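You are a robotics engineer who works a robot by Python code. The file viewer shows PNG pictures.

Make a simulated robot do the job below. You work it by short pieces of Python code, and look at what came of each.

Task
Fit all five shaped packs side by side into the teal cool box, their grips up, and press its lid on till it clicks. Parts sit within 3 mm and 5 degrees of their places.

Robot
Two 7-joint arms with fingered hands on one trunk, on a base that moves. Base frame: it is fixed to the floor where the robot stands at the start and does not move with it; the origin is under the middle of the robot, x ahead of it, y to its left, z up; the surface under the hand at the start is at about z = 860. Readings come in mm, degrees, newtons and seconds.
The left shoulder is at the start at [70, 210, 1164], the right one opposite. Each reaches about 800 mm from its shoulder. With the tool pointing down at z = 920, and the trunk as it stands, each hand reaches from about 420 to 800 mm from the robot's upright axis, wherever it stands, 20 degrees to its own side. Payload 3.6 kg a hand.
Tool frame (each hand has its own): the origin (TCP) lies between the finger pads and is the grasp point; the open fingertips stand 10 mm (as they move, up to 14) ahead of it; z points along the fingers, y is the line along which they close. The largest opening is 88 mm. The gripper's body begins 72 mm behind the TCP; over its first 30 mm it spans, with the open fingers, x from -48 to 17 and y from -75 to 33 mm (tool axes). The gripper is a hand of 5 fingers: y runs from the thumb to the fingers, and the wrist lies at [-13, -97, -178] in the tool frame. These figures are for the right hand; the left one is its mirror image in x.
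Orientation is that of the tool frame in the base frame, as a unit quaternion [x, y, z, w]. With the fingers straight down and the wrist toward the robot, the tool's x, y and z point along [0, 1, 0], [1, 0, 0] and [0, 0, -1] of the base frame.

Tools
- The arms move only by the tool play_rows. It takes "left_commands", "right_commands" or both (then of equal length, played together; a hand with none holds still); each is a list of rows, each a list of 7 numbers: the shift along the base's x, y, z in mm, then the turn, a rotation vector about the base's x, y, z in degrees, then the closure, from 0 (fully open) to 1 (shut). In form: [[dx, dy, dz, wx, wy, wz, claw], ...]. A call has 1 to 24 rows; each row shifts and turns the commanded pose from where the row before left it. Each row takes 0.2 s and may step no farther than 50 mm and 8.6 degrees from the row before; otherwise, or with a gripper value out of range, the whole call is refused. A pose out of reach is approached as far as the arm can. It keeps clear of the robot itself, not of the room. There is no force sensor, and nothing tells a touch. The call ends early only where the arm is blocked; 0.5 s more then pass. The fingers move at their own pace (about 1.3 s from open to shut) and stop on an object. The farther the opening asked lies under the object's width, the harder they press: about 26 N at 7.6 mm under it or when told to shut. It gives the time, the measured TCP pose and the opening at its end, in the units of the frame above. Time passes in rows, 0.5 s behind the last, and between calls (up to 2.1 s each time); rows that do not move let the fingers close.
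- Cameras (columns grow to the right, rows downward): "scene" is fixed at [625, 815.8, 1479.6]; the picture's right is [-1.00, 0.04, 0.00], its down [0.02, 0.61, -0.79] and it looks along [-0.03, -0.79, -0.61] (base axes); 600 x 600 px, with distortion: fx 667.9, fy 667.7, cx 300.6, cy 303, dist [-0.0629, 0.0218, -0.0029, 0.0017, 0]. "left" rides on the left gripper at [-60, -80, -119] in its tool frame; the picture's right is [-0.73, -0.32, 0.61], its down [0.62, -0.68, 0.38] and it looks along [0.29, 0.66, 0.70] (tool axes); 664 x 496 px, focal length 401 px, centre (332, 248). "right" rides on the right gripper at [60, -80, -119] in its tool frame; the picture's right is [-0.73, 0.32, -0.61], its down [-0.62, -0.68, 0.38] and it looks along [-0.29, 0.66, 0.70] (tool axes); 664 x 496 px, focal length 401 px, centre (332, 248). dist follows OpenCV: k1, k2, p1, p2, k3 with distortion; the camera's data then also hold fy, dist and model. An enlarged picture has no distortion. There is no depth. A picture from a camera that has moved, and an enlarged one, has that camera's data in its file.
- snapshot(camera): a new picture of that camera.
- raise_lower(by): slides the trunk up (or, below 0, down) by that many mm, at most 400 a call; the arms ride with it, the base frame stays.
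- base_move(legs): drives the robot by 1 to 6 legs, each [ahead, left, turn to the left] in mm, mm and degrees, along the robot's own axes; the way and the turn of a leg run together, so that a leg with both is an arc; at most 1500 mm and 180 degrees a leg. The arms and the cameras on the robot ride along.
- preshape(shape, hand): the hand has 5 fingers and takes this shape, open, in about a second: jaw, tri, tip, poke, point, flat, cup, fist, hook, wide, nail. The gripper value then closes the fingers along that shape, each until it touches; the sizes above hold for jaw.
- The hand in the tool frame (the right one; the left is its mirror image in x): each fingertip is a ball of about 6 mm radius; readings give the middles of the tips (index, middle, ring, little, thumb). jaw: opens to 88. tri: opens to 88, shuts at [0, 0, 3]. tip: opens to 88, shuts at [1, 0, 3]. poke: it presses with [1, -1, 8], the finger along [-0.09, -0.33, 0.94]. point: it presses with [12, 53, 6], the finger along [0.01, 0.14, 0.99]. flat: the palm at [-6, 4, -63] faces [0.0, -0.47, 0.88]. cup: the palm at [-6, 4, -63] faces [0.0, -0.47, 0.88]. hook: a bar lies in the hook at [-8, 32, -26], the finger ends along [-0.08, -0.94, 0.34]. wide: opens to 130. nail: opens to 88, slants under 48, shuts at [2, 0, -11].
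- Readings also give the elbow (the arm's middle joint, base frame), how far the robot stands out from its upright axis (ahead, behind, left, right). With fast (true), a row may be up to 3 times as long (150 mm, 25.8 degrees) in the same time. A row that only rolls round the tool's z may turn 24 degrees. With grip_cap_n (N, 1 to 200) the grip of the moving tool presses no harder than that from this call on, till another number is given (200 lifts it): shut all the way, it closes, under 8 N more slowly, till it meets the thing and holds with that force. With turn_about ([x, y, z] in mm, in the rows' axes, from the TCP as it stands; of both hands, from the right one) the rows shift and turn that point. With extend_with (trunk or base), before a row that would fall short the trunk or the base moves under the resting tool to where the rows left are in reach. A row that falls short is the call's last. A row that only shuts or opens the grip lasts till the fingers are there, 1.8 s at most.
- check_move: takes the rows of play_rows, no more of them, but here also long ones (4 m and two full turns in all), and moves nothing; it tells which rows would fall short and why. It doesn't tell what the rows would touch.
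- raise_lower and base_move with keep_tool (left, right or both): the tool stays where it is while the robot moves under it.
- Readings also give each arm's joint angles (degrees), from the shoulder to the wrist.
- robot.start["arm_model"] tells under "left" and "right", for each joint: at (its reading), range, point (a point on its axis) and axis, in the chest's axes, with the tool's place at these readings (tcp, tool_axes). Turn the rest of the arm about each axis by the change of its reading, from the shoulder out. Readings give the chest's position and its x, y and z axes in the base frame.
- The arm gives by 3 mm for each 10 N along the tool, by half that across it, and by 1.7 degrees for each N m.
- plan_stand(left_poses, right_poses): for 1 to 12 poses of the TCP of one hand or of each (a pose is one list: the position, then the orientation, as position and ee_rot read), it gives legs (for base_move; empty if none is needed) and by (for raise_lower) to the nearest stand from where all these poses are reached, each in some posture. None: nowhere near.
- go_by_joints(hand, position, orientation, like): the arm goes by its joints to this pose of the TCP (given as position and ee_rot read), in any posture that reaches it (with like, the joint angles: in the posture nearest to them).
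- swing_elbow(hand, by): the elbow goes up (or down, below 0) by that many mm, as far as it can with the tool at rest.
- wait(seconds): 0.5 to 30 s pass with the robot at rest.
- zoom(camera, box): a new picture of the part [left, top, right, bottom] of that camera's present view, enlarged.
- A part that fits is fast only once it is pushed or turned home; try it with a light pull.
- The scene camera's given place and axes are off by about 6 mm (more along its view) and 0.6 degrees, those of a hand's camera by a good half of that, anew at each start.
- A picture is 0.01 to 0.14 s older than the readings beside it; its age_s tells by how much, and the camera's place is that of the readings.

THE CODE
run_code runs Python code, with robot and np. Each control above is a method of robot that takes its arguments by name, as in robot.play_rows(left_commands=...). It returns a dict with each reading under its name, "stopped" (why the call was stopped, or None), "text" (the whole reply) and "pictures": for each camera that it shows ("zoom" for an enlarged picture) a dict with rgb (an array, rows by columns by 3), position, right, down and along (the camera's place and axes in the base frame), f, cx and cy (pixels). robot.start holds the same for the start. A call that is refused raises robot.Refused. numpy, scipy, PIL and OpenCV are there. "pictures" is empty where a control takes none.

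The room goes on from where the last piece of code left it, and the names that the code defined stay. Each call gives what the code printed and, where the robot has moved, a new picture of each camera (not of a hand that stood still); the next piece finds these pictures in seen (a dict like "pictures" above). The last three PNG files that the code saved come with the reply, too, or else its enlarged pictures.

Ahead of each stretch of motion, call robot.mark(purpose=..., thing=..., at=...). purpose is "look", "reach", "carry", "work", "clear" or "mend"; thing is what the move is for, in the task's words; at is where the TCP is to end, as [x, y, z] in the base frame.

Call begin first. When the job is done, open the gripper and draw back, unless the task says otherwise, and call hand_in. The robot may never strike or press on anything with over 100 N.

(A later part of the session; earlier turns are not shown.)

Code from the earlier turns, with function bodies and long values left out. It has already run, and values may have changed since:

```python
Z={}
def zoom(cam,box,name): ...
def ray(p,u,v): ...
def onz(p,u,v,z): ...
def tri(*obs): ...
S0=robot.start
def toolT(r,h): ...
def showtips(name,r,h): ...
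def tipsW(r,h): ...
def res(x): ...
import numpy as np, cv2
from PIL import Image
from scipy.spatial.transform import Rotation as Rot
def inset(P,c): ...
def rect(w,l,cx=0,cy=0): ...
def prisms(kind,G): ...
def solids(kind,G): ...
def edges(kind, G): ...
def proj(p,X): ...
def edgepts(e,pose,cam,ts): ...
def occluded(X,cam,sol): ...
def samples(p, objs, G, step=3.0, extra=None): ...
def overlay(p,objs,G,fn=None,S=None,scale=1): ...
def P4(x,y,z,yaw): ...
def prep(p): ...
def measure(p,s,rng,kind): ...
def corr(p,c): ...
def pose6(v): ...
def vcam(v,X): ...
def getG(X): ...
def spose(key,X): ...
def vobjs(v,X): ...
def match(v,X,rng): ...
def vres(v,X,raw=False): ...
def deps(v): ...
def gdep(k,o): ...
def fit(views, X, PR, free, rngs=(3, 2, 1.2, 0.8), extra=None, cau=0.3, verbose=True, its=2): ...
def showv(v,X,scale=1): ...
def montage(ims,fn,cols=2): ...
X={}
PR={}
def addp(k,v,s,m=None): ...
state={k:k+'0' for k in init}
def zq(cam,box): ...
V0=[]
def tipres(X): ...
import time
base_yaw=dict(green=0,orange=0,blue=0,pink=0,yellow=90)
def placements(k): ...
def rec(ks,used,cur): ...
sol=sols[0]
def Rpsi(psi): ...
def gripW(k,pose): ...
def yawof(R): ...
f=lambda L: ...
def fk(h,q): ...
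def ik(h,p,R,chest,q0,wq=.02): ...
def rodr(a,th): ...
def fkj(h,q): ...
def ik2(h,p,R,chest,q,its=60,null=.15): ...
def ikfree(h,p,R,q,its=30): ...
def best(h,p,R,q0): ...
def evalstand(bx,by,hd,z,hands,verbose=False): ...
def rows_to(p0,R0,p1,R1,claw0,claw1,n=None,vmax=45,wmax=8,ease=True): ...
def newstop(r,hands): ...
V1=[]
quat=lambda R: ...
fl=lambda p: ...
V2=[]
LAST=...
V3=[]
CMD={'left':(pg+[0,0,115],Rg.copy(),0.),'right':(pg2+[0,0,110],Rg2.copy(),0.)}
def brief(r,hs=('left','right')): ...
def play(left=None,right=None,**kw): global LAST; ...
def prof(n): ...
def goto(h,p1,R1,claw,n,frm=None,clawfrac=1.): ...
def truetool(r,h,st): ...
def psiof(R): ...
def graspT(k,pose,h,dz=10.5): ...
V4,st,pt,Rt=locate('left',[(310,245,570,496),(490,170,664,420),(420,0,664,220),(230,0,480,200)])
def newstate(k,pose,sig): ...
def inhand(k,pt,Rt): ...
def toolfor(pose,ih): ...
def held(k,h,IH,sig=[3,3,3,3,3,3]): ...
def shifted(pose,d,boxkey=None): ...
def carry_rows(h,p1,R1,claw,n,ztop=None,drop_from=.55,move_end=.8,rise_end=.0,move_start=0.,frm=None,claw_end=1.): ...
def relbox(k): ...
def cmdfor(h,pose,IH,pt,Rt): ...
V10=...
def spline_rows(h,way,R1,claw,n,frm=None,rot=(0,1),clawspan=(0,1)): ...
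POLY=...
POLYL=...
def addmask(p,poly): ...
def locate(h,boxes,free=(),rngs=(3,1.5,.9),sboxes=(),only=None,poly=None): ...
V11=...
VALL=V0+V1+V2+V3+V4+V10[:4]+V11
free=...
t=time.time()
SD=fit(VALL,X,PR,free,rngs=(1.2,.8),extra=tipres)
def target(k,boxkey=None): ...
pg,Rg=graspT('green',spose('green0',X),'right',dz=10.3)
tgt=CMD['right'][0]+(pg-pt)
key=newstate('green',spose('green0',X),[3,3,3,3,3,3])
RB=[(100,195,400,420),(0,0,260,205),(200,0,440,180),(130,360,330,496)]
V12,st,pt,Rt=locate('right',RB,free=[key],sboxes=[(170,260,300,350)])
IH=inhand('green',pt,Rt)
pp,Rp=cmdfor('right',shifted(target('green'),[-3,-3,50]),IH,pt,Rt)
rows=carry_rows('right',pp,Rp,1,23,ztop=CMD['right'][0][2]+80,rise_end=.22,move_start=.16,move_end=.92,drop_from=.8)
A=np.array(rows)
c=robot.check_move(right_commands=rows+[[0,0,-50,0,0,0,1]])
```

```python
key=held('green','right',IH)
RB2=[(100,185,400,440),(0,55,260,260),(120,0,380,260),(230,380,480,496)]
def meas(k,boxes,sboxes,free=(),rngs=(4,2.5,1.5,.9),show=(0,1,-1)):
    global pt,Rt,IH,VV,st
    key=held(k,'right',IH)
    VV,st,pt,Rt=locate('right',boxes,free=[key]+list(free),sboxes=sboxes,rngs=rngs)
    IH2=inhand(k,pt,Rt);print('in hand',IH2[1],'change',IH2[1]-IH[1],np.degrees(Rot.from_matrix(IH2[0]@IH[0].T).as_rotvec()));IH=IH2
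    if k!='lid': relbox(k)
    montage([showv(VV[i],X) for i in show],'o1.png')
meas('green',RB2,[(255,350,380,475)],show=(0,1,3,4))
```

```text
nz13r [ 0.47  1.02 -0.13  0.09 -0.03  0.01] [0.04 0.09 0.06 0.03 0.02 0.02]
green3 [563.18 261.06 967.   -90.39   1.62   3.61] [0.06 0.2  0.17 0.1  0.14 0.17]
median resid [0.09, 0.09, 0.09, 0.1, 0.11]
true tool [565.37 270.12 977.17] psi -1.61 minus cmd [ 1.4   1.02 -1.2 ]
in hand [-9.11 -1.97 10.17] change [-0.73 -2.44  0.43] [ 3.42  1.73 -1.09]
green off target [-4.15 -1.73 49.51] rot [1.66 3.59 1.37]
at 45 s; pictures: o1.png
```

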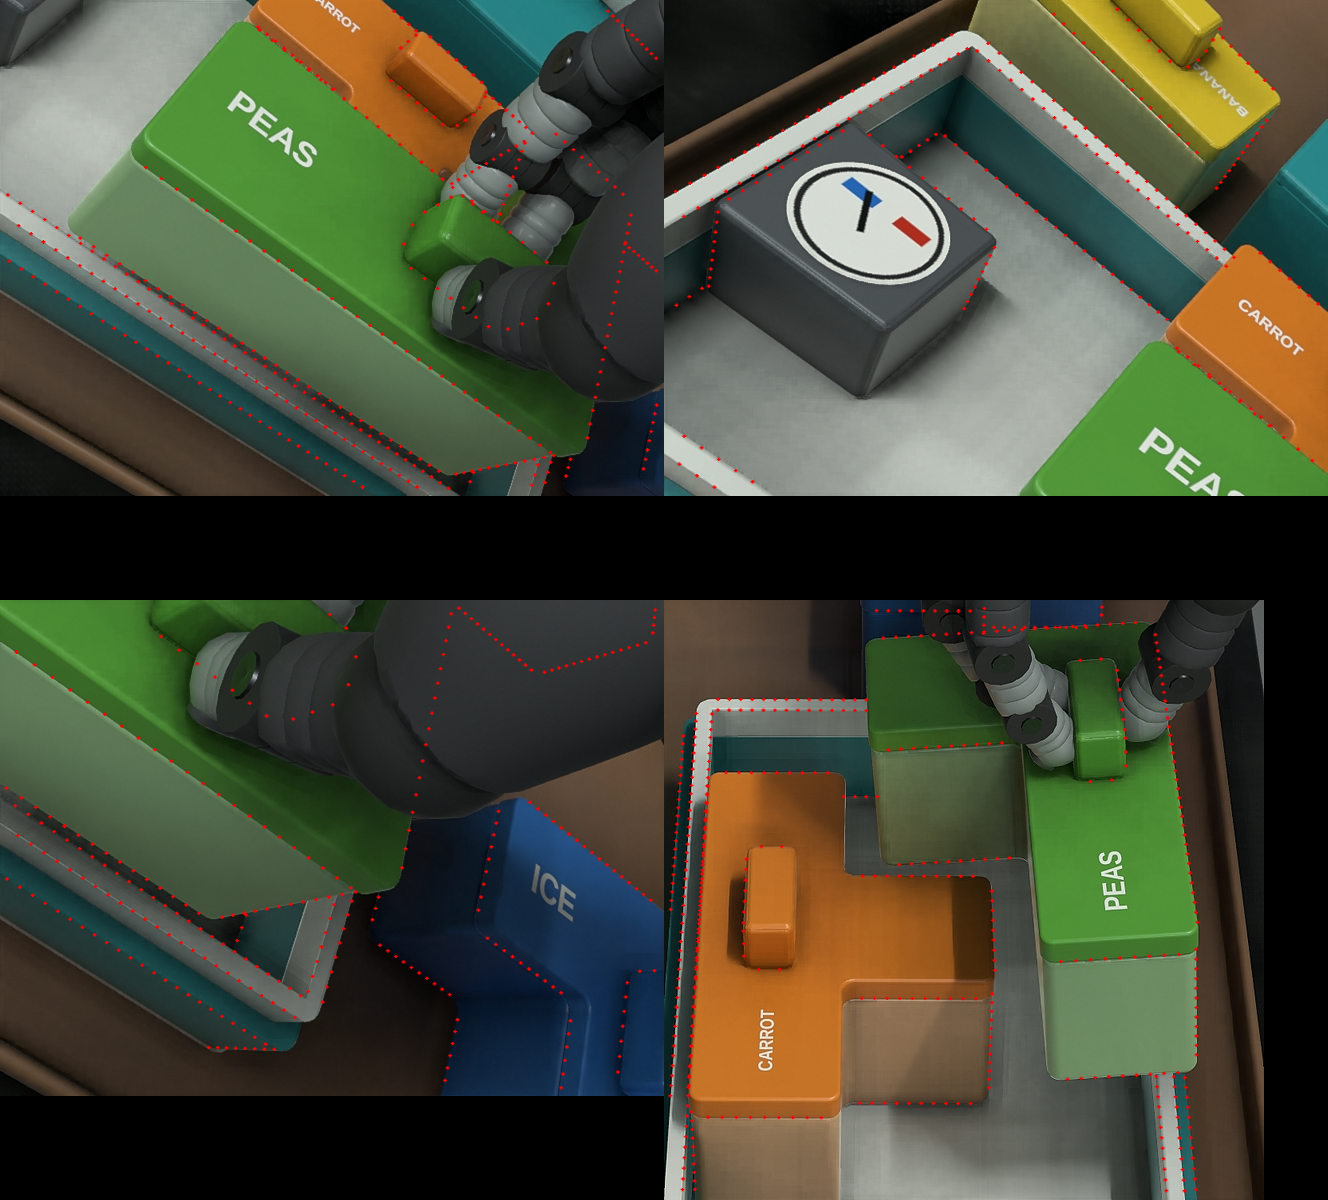

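```python
def moves(k,steps,h='right',rot=None):
    rows=[];frm=CMD[h]
    for d,n in steps:
        pose=shifted(target(k),d)
        if rot is not None: pose=(Rot.from_rotvec(np.radians(rot)).as_matrix()@pose[0],pose[1])
        p,R=cmdfor(h,pose,IH,pt,Rt);rows+=goto(h,p,R,1,n,frm=frm);frm=(p,R,1)
    return rows
r=play(right=moves('green',[([-1.5,-2.5,47],2),([-1.0,-2,34.5],3)]))
meas('green',RB2,[(255,360,380,485)],show=(0,4))
```

```text
t 46.1 stopped None chest [175.8, 279.1, 1165.6]
right [566.5 269.5 964.5] psi -2.95 z axis [ 3.6  -1.63] open 7.2 cmd [566.7  268.98 963.22] q [125.8, 6.8, -124.6, 133.3, 62.8, -71.2, 134.3] el [503.3, 55.5, 1332.4]
   tips [[6.5, 8.9, 2.8], [-7.7, 9.2, 2.6], [-21.1, -2.6, -55.0], [-31.9, -4.0, -58.6], [0.3, -10.4, 2.5]]
nz14r [-2.1  -1.35  0.4   0.08 -0.   -0.02] [0.04 0.08 0.06 0.03 0.02 0.02]
green4 [565.77 260.55 952.62 -91.82   0.61   0.22] [0.06 0.19 0.16 0.1  0.14 0.17]
median resid [0.08, 0.1, 0.08, 0.09, 0.08]
true tool [564.4  268.15 964.9 ] psi -2.98 minus cmd [-2.29 -0.83  1.68]
in hand [-7.22  0.96 12.54] change [1.89 2.93 2.37] [0.09 0.37 0.05]
green off target [-1.55 -2.15 35.13] rot [ 0.61  0.22 -0.06]
at 46 s; pictures: scene, right, o1.png
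```

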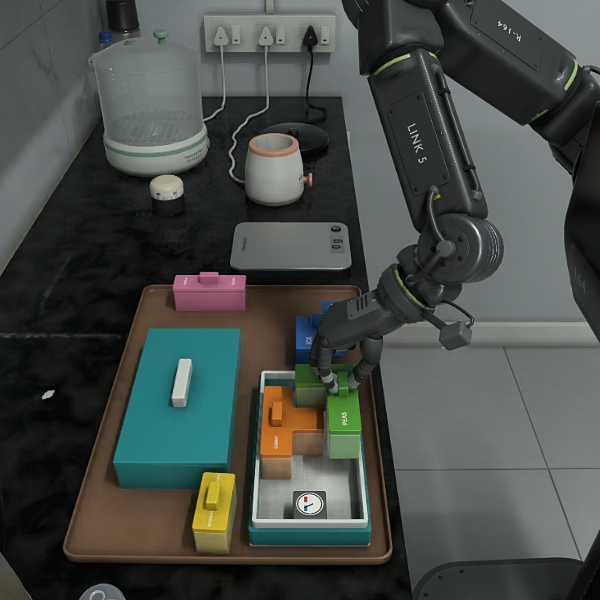

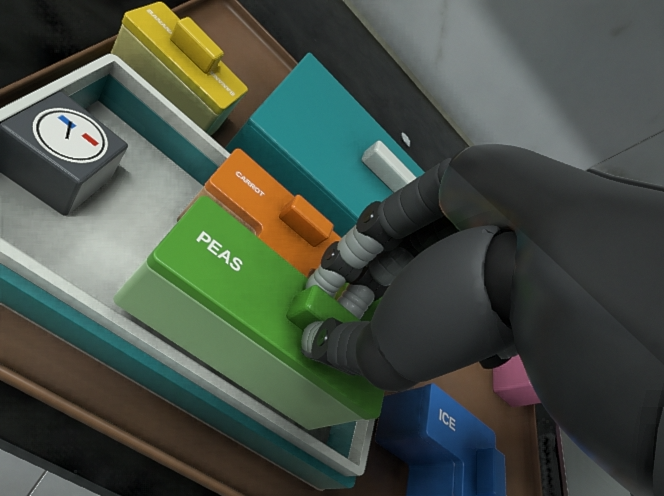

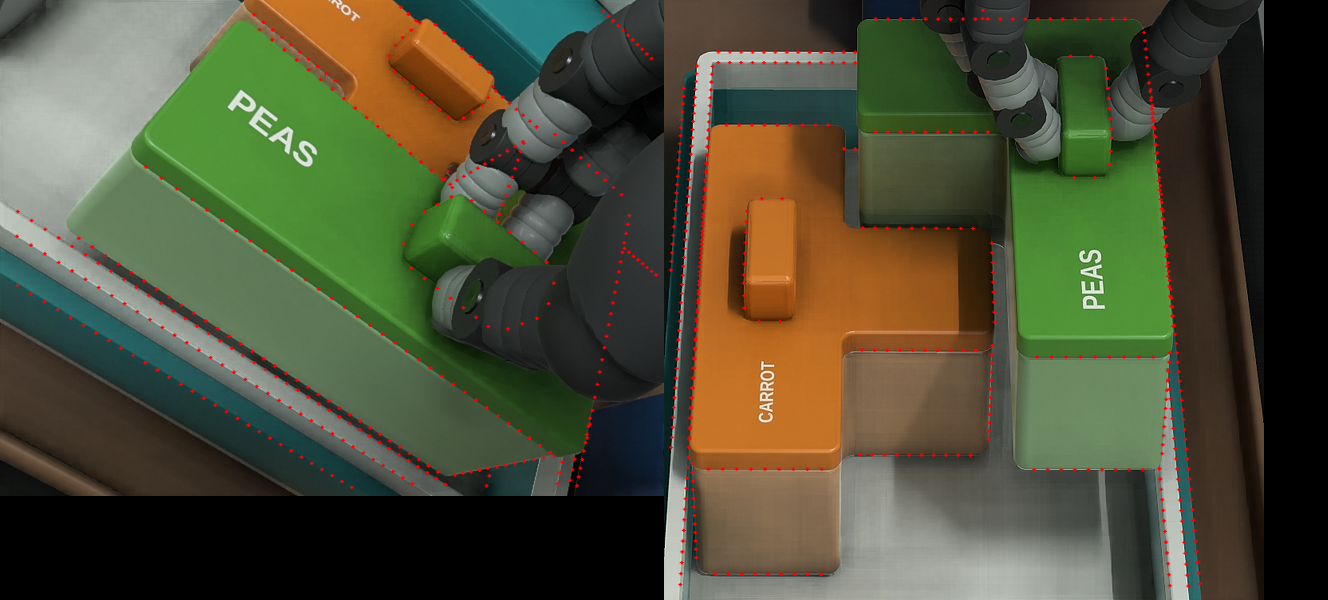

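```python
CT={}
for h in('left','right'):
    p,R=toolT(S0,h);q=S0['pictures'][h];corr(q,np.zeros(6));CT[h]=(R.T@q['Rc'],np.array([60. if h=='right' else -60,-80,-119]));print(R.T@(q['position']-p))
def pictool(q,h):
    corr(q,np.zeros(6));R=q['Rc']@CT[h][0].T;return q['position']-R@CT[h][1],R
print('stop 13/14 picture-implied tool',pictool(VV[0]['p'],'right')[0],LAST['right_position'])
def locate(h,boxes,free=(),rngs=(3,1.5,.9),sboxes=(),only=None,poly=None):
    st=newstop(LAST,[h]);P=[zq(h,b) for b in boxes];p,R=pictool(P[0],h);st[h[0]]['tcp']=p
    V=[dict(p=q,cam=h[0],objs=dict(state),only=only,**st[h[0]]) for q in P]
    poly=poly or ('shut' if CMD[h][2]>.8 else 'open')
    for v in V: addmask(v['p'],(POLY if h=='right' else POLYL)[poly])
    V+=[dict(p=zq('scene',b),cam='s',objs=dict(state),only=only) for b in sboxes]
    SD=fit(V,X,PR,[st[h[0]]['nz']]+list(free),rngs=rngs,verbose=False)
    for k in SD: print(k,X[k],SD[k])
    print('median resid',[round(float(np.median(np.abs(vres(v,X,True)))),2) if v['M'] else None for v in V])
    n=X[st[h[0]]['nz']];print('pic-reading',p-LAST[h+'_position']);p,R=p+n[:3],Rot.from_rotvec(np.radians(n[3:])).as_matrix()@R
    print('true tool',p,'psi %.2f'%psiof(R),'minus cmd',p-CMD[h][0])
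    return V,st,p,R
r=play(right=moves('green',[([.2,-.8,34],2),([.2,-.8,24],2)]))
meas('green',RB2,[(255,360,380,485)],show=(0,4))
```

```text
[ -60.7   -78.94 -120.18]
[  59.43  -80.87 -119.57]
stop 13/14 picture-implied tool [568.07 269.52 962.53] [566.5, 269.5, 964.5]
t 47.4 stopped None chest [175.8, 279.3, 1165.6]
right [568.2 271.  951.8] psi -3.01 z axis [ 4.08 -2.14] open 5.6 cmd [568.43 270.4  952.  ] q [124.0, 5.3, -125.6, 132.3, 61.1, -72.0, 135.4] el [507.8, 62.2, 1326.0]
   tips [[7.0, 8.4, 3.1], [-6.4, 8.8, 2.6], [-21.1, -2.6, -55.0], [-31.9, -4.0, -58.6], [-0.3, -11.4, 2.8]]
nz15r [-1.07 -0.2  -0.26  0.11  0.07  0.01] [0.04 0.08 0.05 0.03 0.02 0.03]
green5 [567.81 262.28 940.96 -91.6   -0.44  -1.96] [0.06 0.18 0.15 0.1  0.14 0.18]
median resid [0.11, 0.1, 0.11, 0.12, 0.09]
pic-reading [ 0.93 -0.84  0.04]
true tool [568.07 269.97 951.58] psi -3.05 minus cmd [-0.37 -0.44 -0.42]
in hand [-7.33 -0.62 10.85] change [-0.11 -1.59 -1.69] [-1.73 -0.39 -0.29]
green off target [ 0.44 -0.36 23.47] rot [-0.44 -1.96  0.15]
at 47 s; pictures: scene, right, o1.png
```

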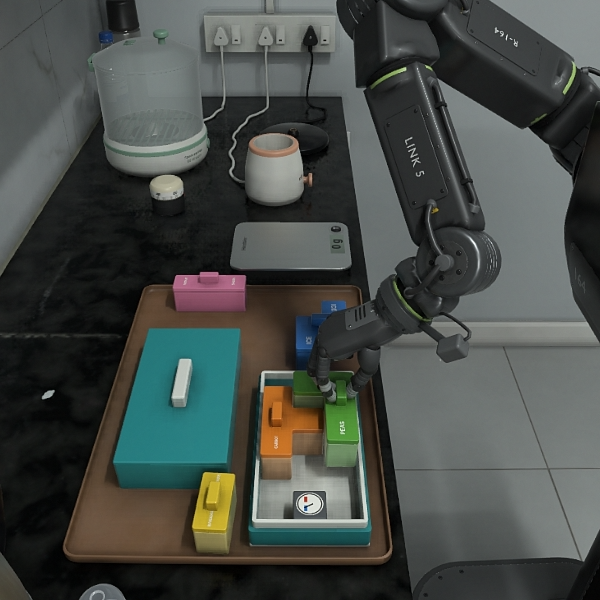

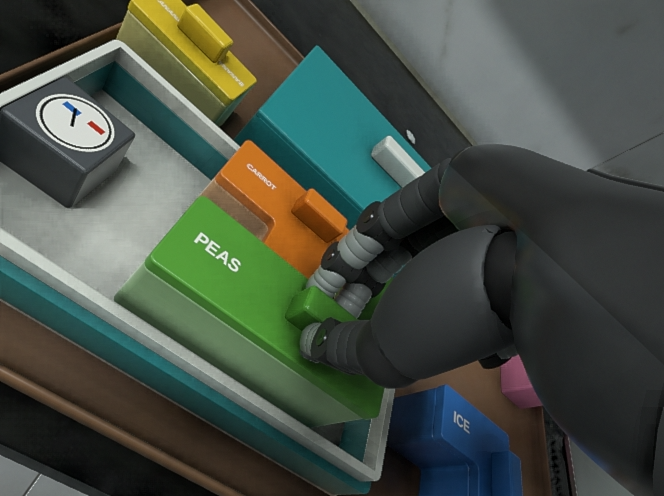

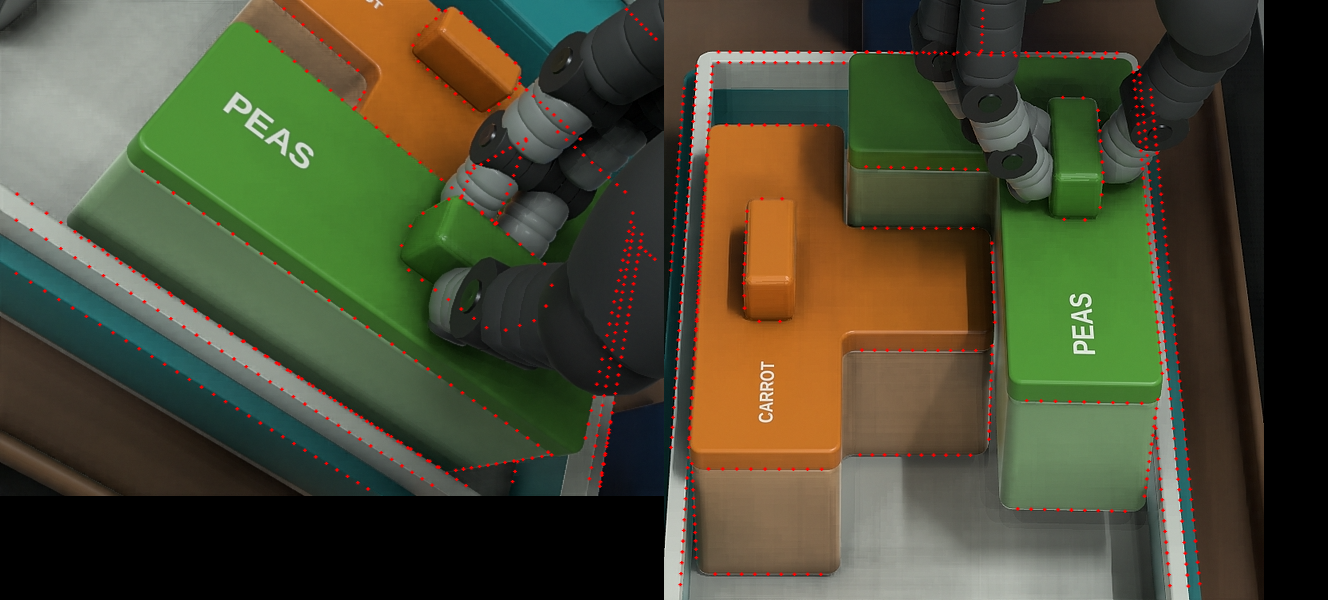

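```python
r=play(right=moves('green',[([-.1,-.3,19],2),([-.1,-.2,-.5],4)],rot=[0,-.6,0]))
ko=newstate('orange',spose(state['orange'],X),[2,2,0,2,0,0])
meas('green',RB2,[(255,370,380,495)],free=[ko],show=(0,4));relbox('orange')
```

```text
t 49.2 stopped None chest [176.5, 278.9, 1164.2]
right [568.  270.1 928.1] psi -3.11 z axis [ 3.02 -2.19] open 5.7 cmd [568.17 270.5  928.08] q [121.1, 4.1, -128.0, 130.9, 58.4, -71.1, 136.7] el [520.0, 67.8, 1305.3]
   tips [[7.0, 8.4, 3.1], [-6.4, 8.8, 2.6], [-21.1, -2.6, -55.0], [-31.9, -4.0, -58.6], [-0.3, -11.4, 2.8]]
nz16r [-1.32 -1.54 -0.28  0.08 -0.01 -0.  ] [0.04 0.09 0.05 0.04 0.02 0.03]
green6 [568.79 261.9  917.68 -91.73  -0.07  -0.01] [0.08 0.2  0.17 0.14 0.15 0.29]
orange7 [640.35 278.01 917.48  88.33   0.     0.  ] [0.04 0.07 0.   0.11 0.   0.  ]
median resid [0.1, 0.14, 0.09, 0.1, 0.08]
pic-reading [2.67 0.53 0.09]
true tool [569.34 269.09 927.91] psi -2.99 minus cmd [ 1.17 -1.41 -0.17]
in hand [-6.87 -0.73 10.43] change [ 0.46 -0.11 -0.42] [0.89 0.21 0.17]
green off target [ 1.43 -0.71  0.19] rot [-0.07 -0.01  0.02]
orange off target [ 0.44 -0.43 -0.  ] rot [0.   0.   0.09]
at 49 s; pictures: scene, right, o1.png
```

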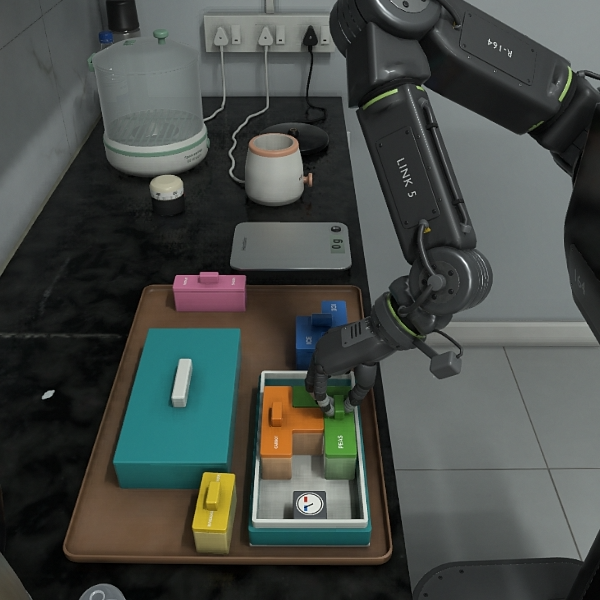

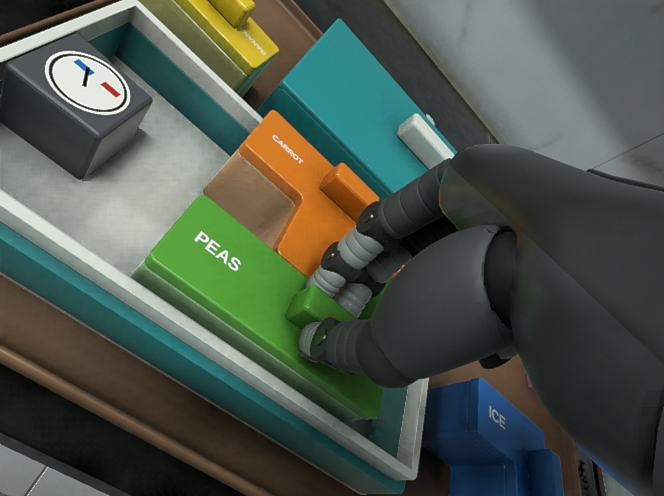

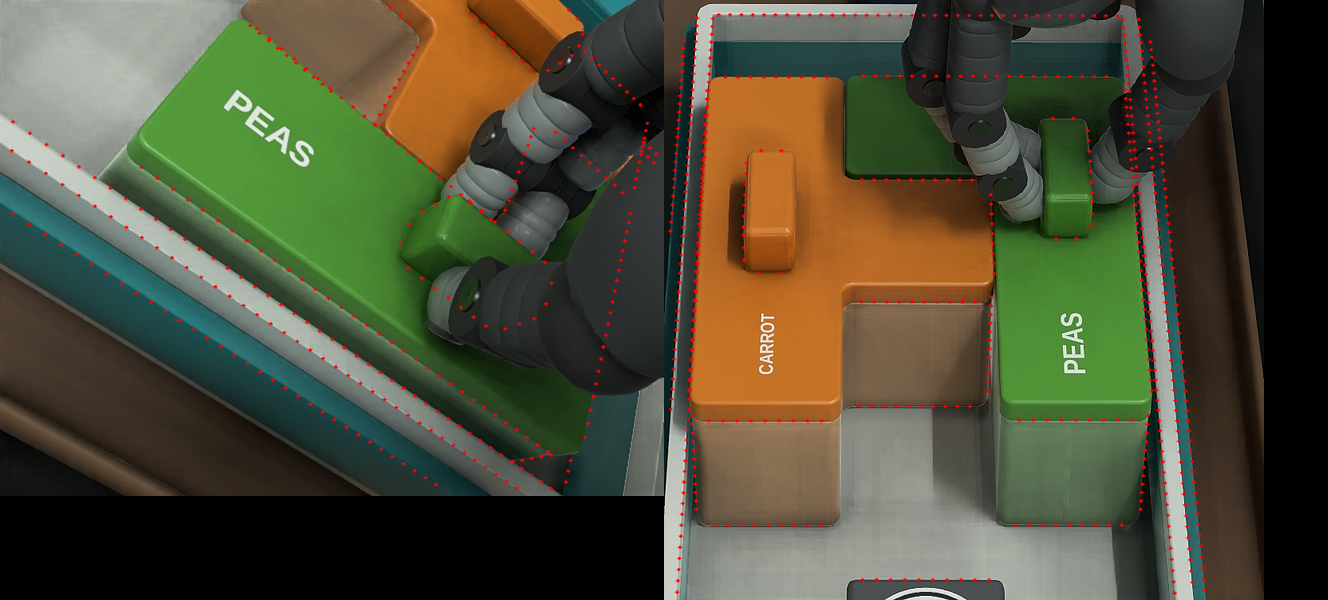

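```python
r=play(right=moves('green',[([-.6,0,.6],2),([-.6,0,-.4],1)]))
meas('green',RB2,[(255,370,380,495)],rngs=(2.5,1.5,.9),show=(0,4))
```

```text
t 50.1 stopped None chest [176.5, 278.8, 1164.0]
right [567.6 270.4 927.8] psi -2.94 z axis [ 3.1  -2.27] open 5.9 cmd [566.16 271.25 927.49] q [121.1, 3.8, -127.8, 131.2, 58.6, -71.3, 137.1] el [519.1, 68.2, 1306.9]
   tips [[7.0, 8.4, 3.1], [-6.4, 8.8, 2.6], [-21.1, -2.6, -55.0], [-31.9, -4.0, -58.6], [-0.3, -11.4, 2.8]]
nz17r [-0.56 -0.36 -0.47  0.07 -0.    0.05] [0.04 0.09 0.05 0.04 0.02 0.03]
green7 [566.43 262.66 917.8  -91.86  -0.1   -0.21] [0.07 0.19 0.17 0.13 0.14 0.3 ]
median resid [0.09, 0.13, 0.1, 0.1, 0.09]
pic-reading [-0.09 -0.16  0.56]
true tool [566.95 269.88 927.9 ] psi -3.02 minus cmd [ 0.78 -1.37  0.4 ]
in hand [-6.91 -0.69 10.31] change [-0.03  0.04 -0.12] [-0.19  0.03  0.11]
green off target [-0.95 -0.03  0.31] rot [-0.1  -0.21 -0.11]
at 50 s; pictures: scene, o1.png
```

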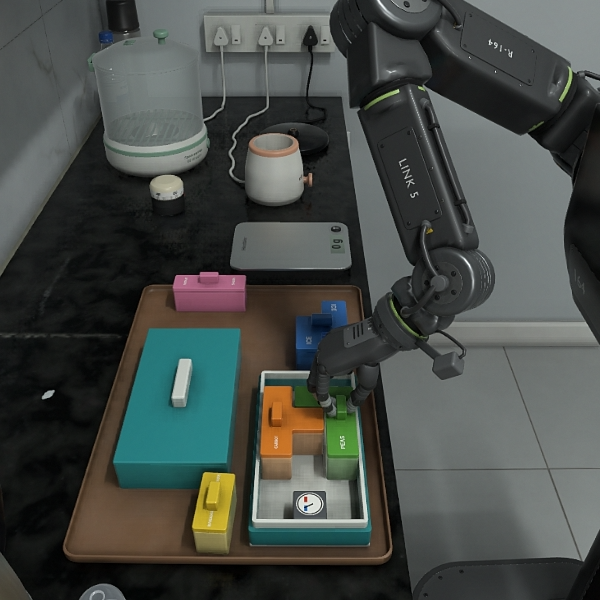

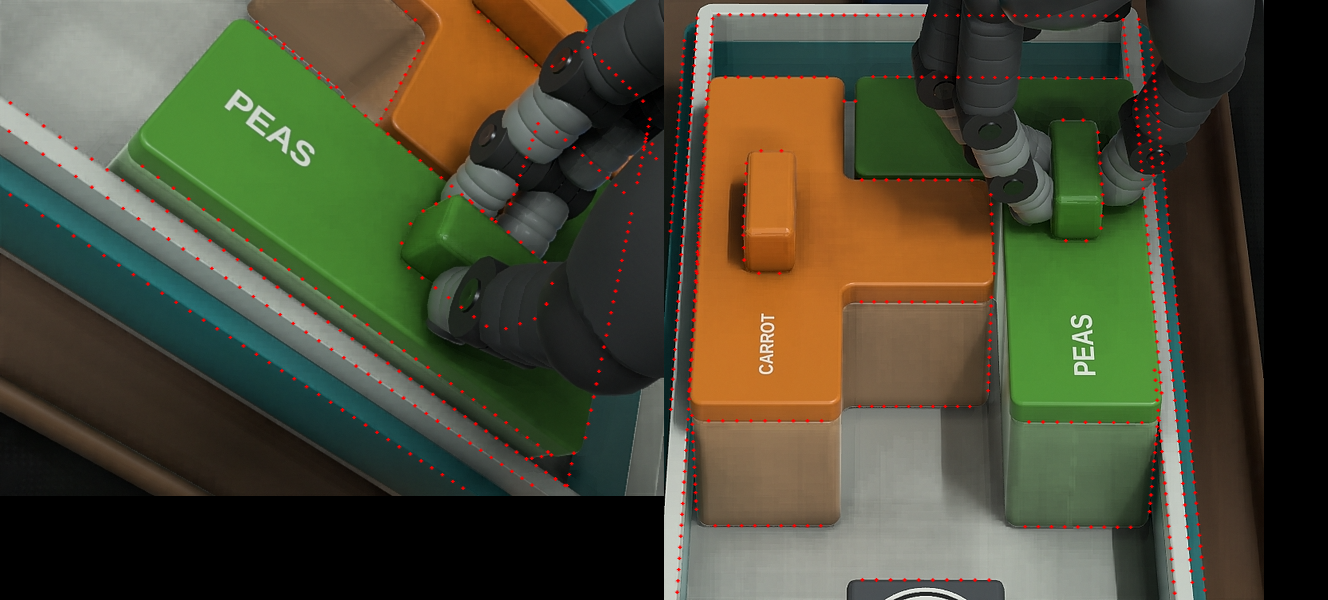

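```python
def release(k,up=30):
    p0,R0,_=CMD['right'];robot.mark(purpose='clear',thing=k,at=fl(p0+[0,0,up]))
    return play(right=[[0,0,0,0,0,0,.65]]+goto('right',p0+[0,0,up],R0,.65,2,frm=(p0,R0,.65)))
def settle(k,sboxes):
    key=newstate(k,spose(state[k],X),[3,3,0,3,0,0]);X[key][4:]=0;X[key][2]=target(k)[1][2]
    V=[dict(p=zq('scene',b),cam='s',objs=dict(state)) for b in sboxes]
    fit(V,X,PR,[key],rngs=(2,1),verbose=False);relbox(k);return V
pg,Rg=graspT('pink',spose('pink0',X),'right',dz=10.3)
p0,R0,_=CMD['right'];frm=(p0+[0,0,30],R0,.65)
rows=carry_rows('right',pg+[0,0,24],Rg,.65,16,ztop=975,rise_end=.2,move_end=.92,drop_from=.65,frm=frm)
A=np.array(rows);print(np.linalg.norm(A[:,:3],axis=1).max(),np.linalg.norm(A[:,3:6],axis=1).max())
c=robot.check_move(right_commands=[[0,0,30,0,0,0,.65]]+rows);print(c['text'])
if 'every row is in reach' in c['text']:
    release('green peas pack')
    robot.mark(purpose='reach',thing='pink spoon pack',at=fl(pg))
    r=play(right=rows)
    Vs=settle('green',[(255,370,380,495)])
    V,st,pt,Rt=locate('right',[(95,205,395,430),(0,0,260,205),(200,0,440,180)],sboxes=[])
    montage([showv(v,X) for v in [V[0],Vs[0]]],'o1.png')
```

```text
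30.256734939172063 8.371043274256207
every row is in reach
right fingertips at the last pose, as now bent (base frame): [[734.0, -2.0, 941.0], [747.0, -1.0, 941.0], [761.0, -14.0, 999.0], [771.0, -15.0, 1003.0], [740.0, -21.0, 941.0]]
t 52.3 stopped None chest [176.3, 278.9, 1164.0]
right [566.1 270.9 958.5] psi -2.94 z axis [ 3.1  -2.27] open 30.2 cmd [566.16 271.25 957.49] q [125.0, 6.5, -124.3, 132.2, 63.7, -71.3, 133.0] el [502.6, 54.6, 1326.0]
   tips [[6.7, 20.4, 4.4], [-6.6, 20.6, 2.9], [-21.5, -6.1, -46.1], [-31.1, -6.7, -52.2], [0.9, -22.4, 3.9]]
t 55.9 stopped None chest [177.8, 277.8, 1164.2]
right [738.7 -10.7 943.6] psi 88.28 z axis [-0.23  0.  ] open 30.2 cmd [740.01  -9.71 943.88] q [94.2, 50.2, -106.2, 65.6, 135.5, -72.0, -83.6] el [463.5, -153.2, 1171.7]
   tips [[6.7, 20.4, 4.4], [-6.6, 20.6, 2.9], [-21.5, -6.1, -46.1], [-31.1, -6.7, -52.2], [0.9, -22.4, 3.9]]
green off target [-0.91 -0.04  0.  ] rot [ 0.    0.   -0.22]
nz18r [ 0.53 -0.05 -0.31 -0.05 -0.08 -0.09] [0.12 0.09 0.16 0.03 0.04 0.03]
median resid [0.05, 0.09, 0.07]
pic-reading [ 0.93 -1.28  0.64]
true tool [740.15 -12.04 943.93] psi 88.07 minus cmd [ 0.15 -2.32  0.05]
at 56 s; pictures: scene, right, o1.png
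```

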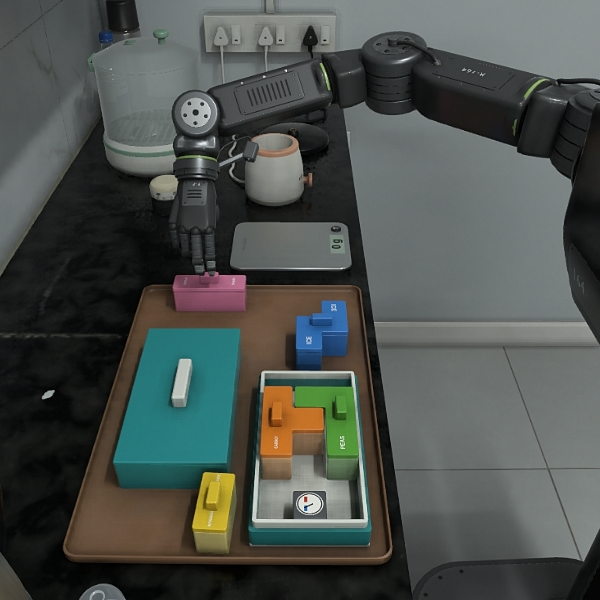

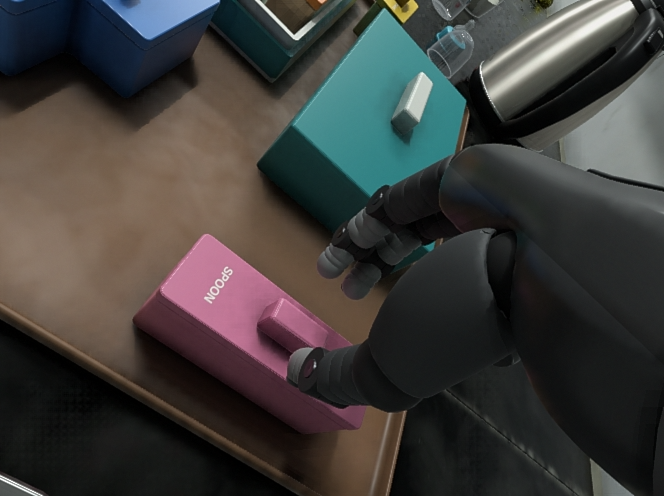

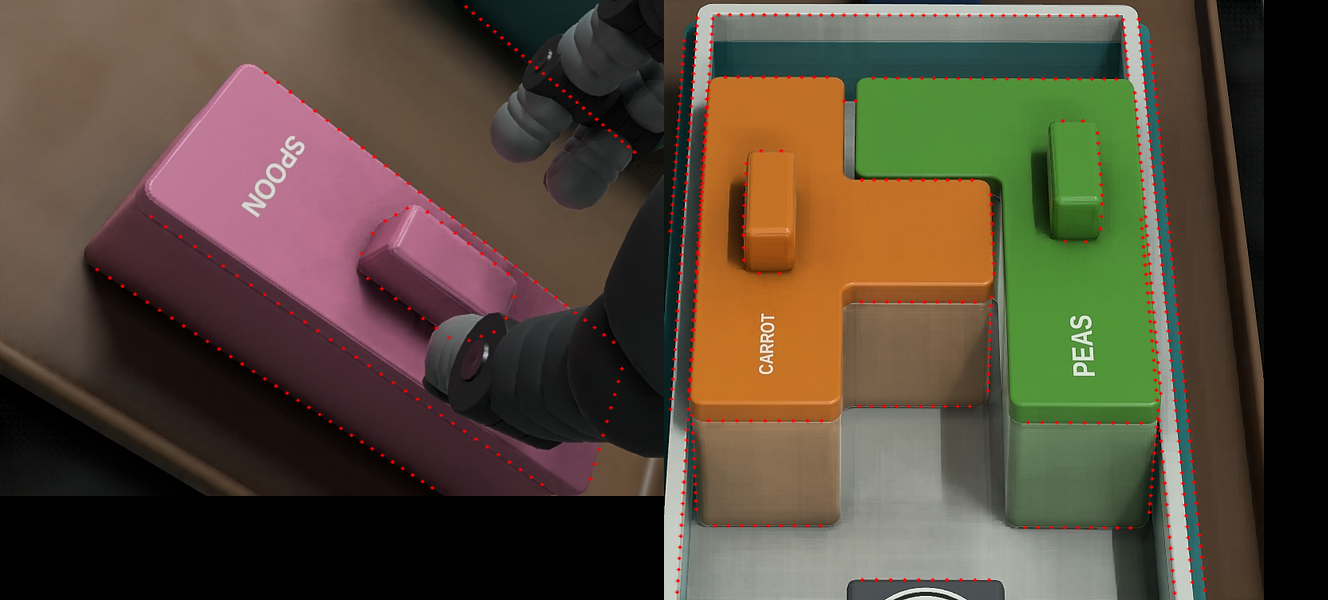

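```python
def grasp(k,boxes,sboxes,dz=11,cap=13):
    global pt,Rt,IH,VV
    pose0=spose(state[k],X);pg,Rg=graspT(k,pose0,'right',dz=dz);pg=pg+Rg[:,1]*.7
    tgt=CMD['right'][0]+(pg-pt);c=CMD['right'][2]
    play(right=goto('right',tgt,Rg@Rt.T@CMD['right'][1],c,3)+[[0,0,0,0,0,0,c],[0,0,0,0,0,0,1.0]],grip_cap_n=cap)
    key=newstate(k,pose0,[3,3,3,3,3,3])
    VV,st,pt,Rt=locate('right',boxes,free=[key],sboxes=sboxes)
    print('was',pose0[1],yawof(pose0[0]));IH=inhand(k,pt,Rt);print('in hand',IH[1])
    montage([showv(VV[0],X),showv(VV[-1],X)],'o1.png')
grasp('pink',[(120,200,400,430),(0,0,260,205),(200,0,480,200)],[(160,245,260,325)])
```

```text
t 58.6 stopped None chest [177.9, 278.0, 1166.8]
right [740.7  -9.2 921.6] psi 88.05 z axis [-0.23  0.  ] open 3.6 cmd [739.88  -6.69 920.52] q [91.6, 49.1, -106.9, 64.4, 136.0, -69.6, -85.5] el [465.9, -147.8, 1162.2]
   tips [[8.1, 7.3, 3.7], [-6.5, 7.2, 3.0], [-21.7, -5.9, -49.1], [-29.4, -5.5, -54.1], [-0.7, -12.0, 2.5]]
nz19r [-0.4   0.66 -0.02 -0.07  0.   -0.1 ] [0.22 0.19 0.24 0.05 0.05 0.05]
pink1 [740.45 -10.29 909.71   0.55  -0.73  -0.01] [0.11 0.2  0.13 0.19 0.31 0.17]
median resid [0.08, 0.15, 0.07, 0.07]
pic-reading [ 0.94 -0.44 -0.46]
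true tool [741.24  -8.97 921.12] psi 87.92 minus cmd [ 1.36 -2.29  0.6 ]
was [740.01  -9.71 909.58] -1.8055022326782613
in hand [ 0.73 -1.33 11.41]
at 59 s; pictures: scene, right, o1.png
```

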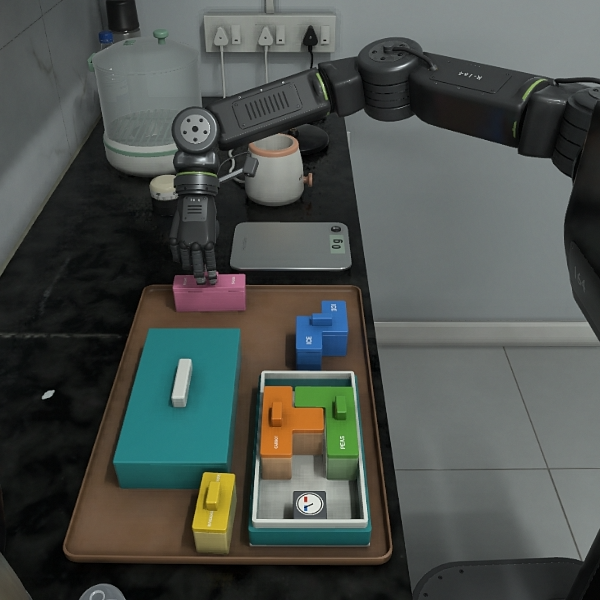

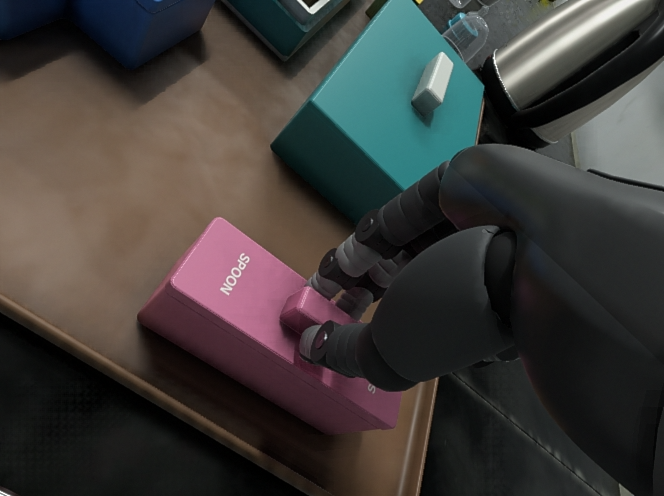

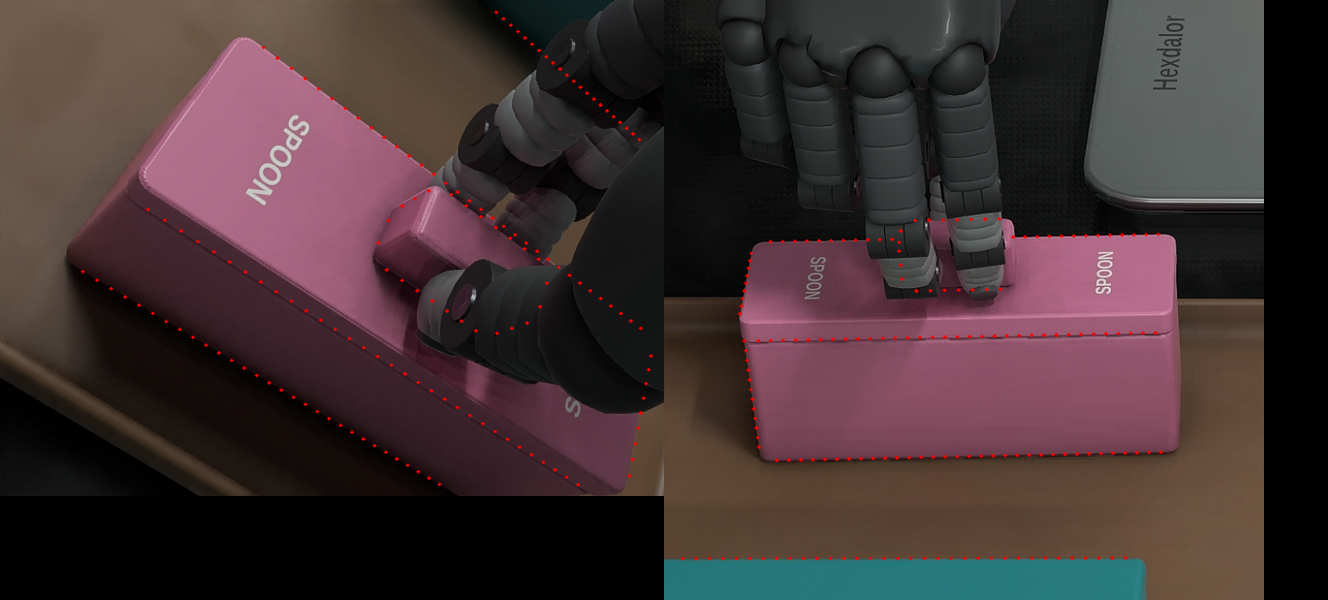

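```python
pp,Rp=cmdfor('right',shifted(target('pink'),[0,-8,39]),IH,pt,Rt);pp=pp+(pt-CMD['right'][0])*.6;print(pp,psiof(Rp))
rows=carry_rows('right',pp,Rp,1,17,ztop=CMD['right'][0][2]+72,rise_end=.27,move_start=.16,move_end=.85,drop_from=.75)
A=np.array(rows);print(np.linalg.norm(A[:,:3],axis=1).max(),np.linalg.norm(A[:,3:6],axis=1).max());print((CMD['right'][0]+np.cumsum(A[:,:3],0)).round())
c=robot.check_move(right_commands=rows+[[0,8,-39,0,0,0,1]]);print(c['text'])
if 'every row is in reach' in c['text']:
    robot.mark(purpose='carry',thing='pink spoon pack',at=fl(toolfor(target('pink'),IH)[0]))
    r=play(right=rows)
    RB3=[(120,200,420,440),(130,40,420,270),(40,200,260,370),(280,370,480,496)]
    meas('pink',RB3,[(252,325,368,441)],show=(0,1,3,4))
```

```text
[601.77 201.62 967.68] 86.02240310466695
28.705664877432064 0.27698851364270227
[[740.  -7. 931.]
 [740.  -7. 950.]
 [739.  -5. 971.]
 [732.   5. 987.]
 [722.  20. 993.]
 [710.  39. 993.]
 [696.  60. 993.]
 [680.  83. 993.]
 [664. 107. 993.]
 [649. 131. 993.]
 [634. 153. 993.]
 [621. 172. 993.]
 [611. 188. 992.]
 [604. 199. 987.]
 [602. 202. 979.]
 [602. 202. 972.]
 [602. 202. 968.]]
every row is in reach
right fingertips at the last pose, as now bent (base frame): [[594.0, 217.0, 925.0], [610.0, 217.0, 926.0], [622.0, 201.0, 978.0], [631.0, 200.0, 983.0], [602.0, 197.0, 925.0]]
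t 62.5 stopped None chest [176.1, 277.1, 1164.4]
right [601.1 200.5 967.6] psi 85.99 z axis [0.14 0.68] open 0.3 cmd [601.77 201.62 967.68] q [109.6, 47.3, -117.2, 116.9, 116.4, -38.8, -32.5] el [461.6, -142.2, 1225.2]
   tips [[7.6, 0.9, 2.4], [-7.7, 0.1, 1.8], [-22.1, -4.1, -54.3], [-30.8, -4.2, -58.8], [0.8, -2.0, 1.2]]
nz20r [-0.08 -0.45 -1.18 -0.06  0.07 -0.06] [0.06 0.06 0.15 0.04 0.05 0.02]
pink2 [600.31 199.36 956.17  -1.39   0.03  -0.17] [3. 3. 3. 3. 3. 3.]
median resid [0.09, 0.07, 0.07, 0.39, 0.08]
pic-reading [2.   0.28 1.11]
true tool [603.02 200.33 967.53] psi 85.96 minus cmd [ 1.24 -1.29 -0.15]
in hand [ 2.65 -1.29 11.34] change [ 1.92  0.04 -0.07] [-0.01 -0.01 -0.02]
pink off target [-1.17 -8.24 38.68] rot [ 0.03 -0.17  0.36]
at 63 s; pictures: scene, right, o1.png
```

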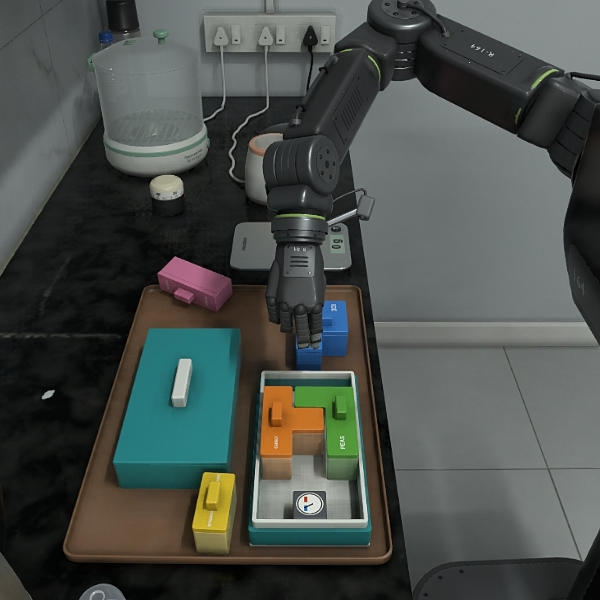

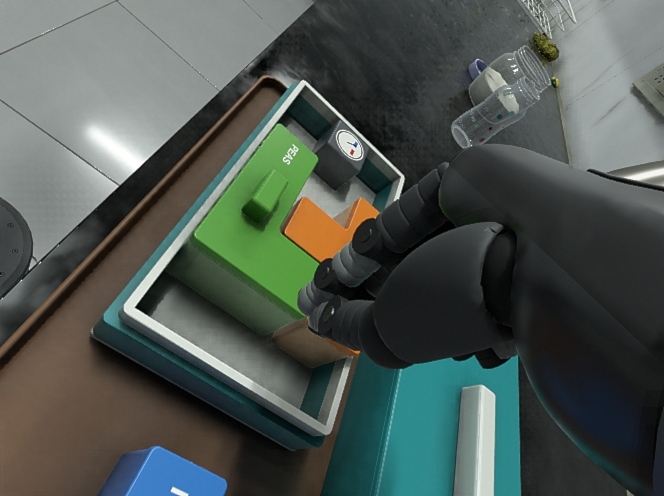

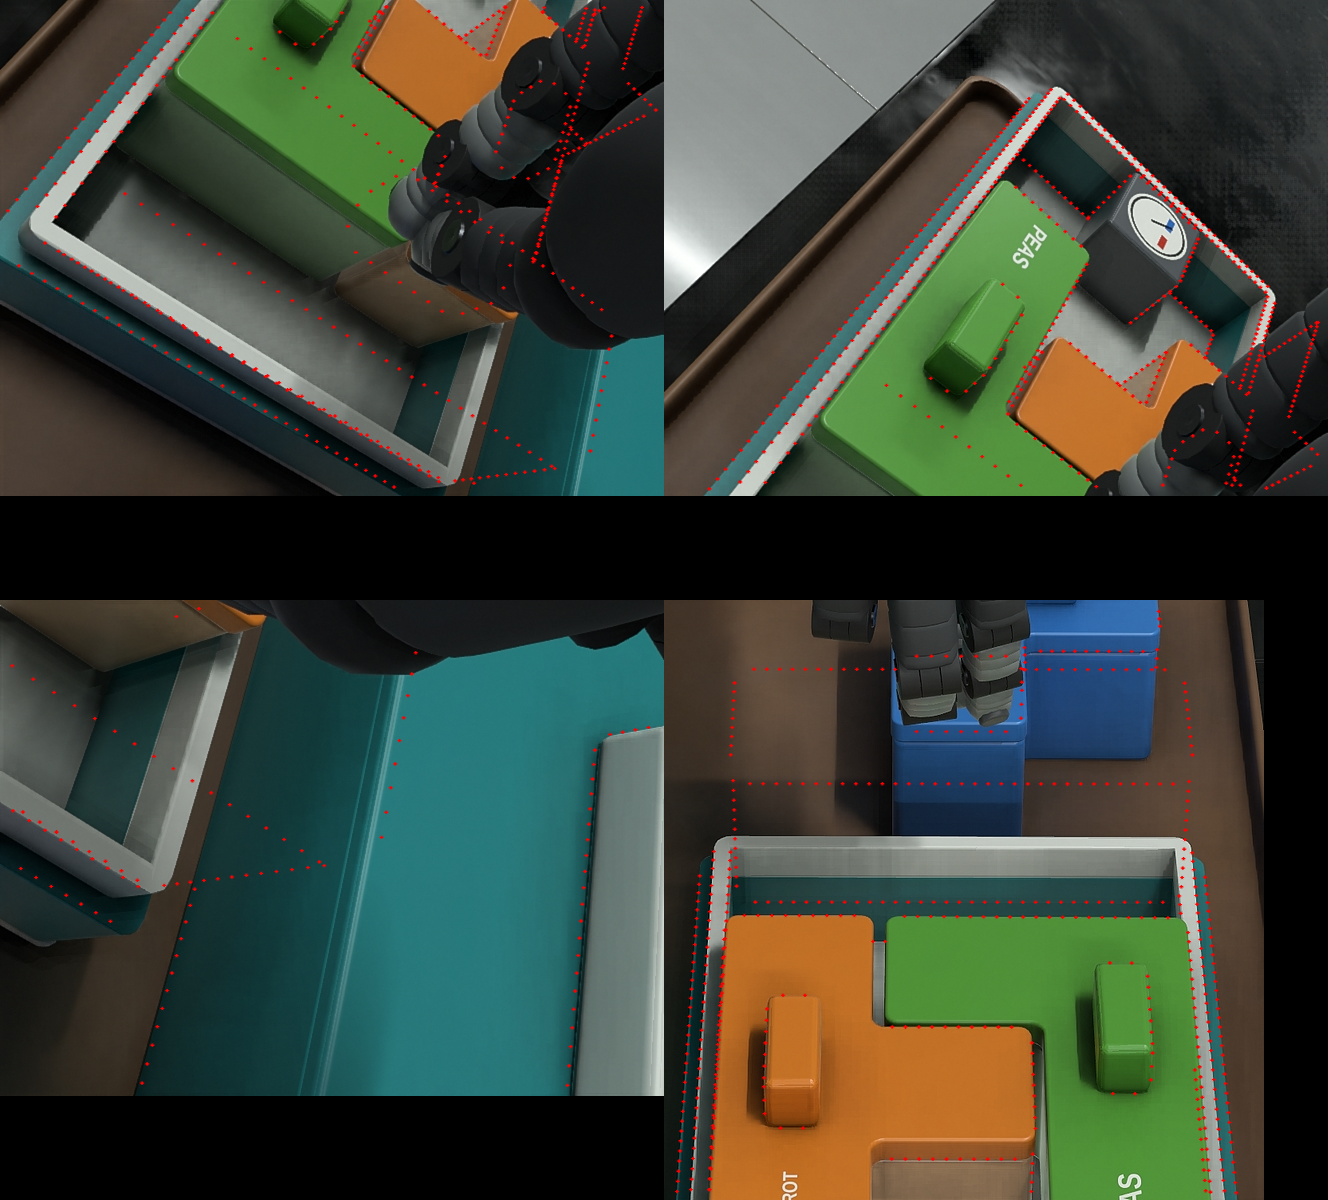

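```python
Z['pk']=zq('scene',(145,235,245,335));Image.fromarray(cv2.resize(Z['pk']['rgb'],None,fx=2,fy=2,interpolation=cv2.INTER_CUBIC)).save('o1.png')
Image.fromarray(zq('scene',(262,290,342,370))['rgb']).save('o2.png')
Image.fromarray(zq('right',(270,200,450,380))['rgb']).save('o3.png')
```

```text
at 63 s; pictures: o1.png, o2.png, o3.png
```

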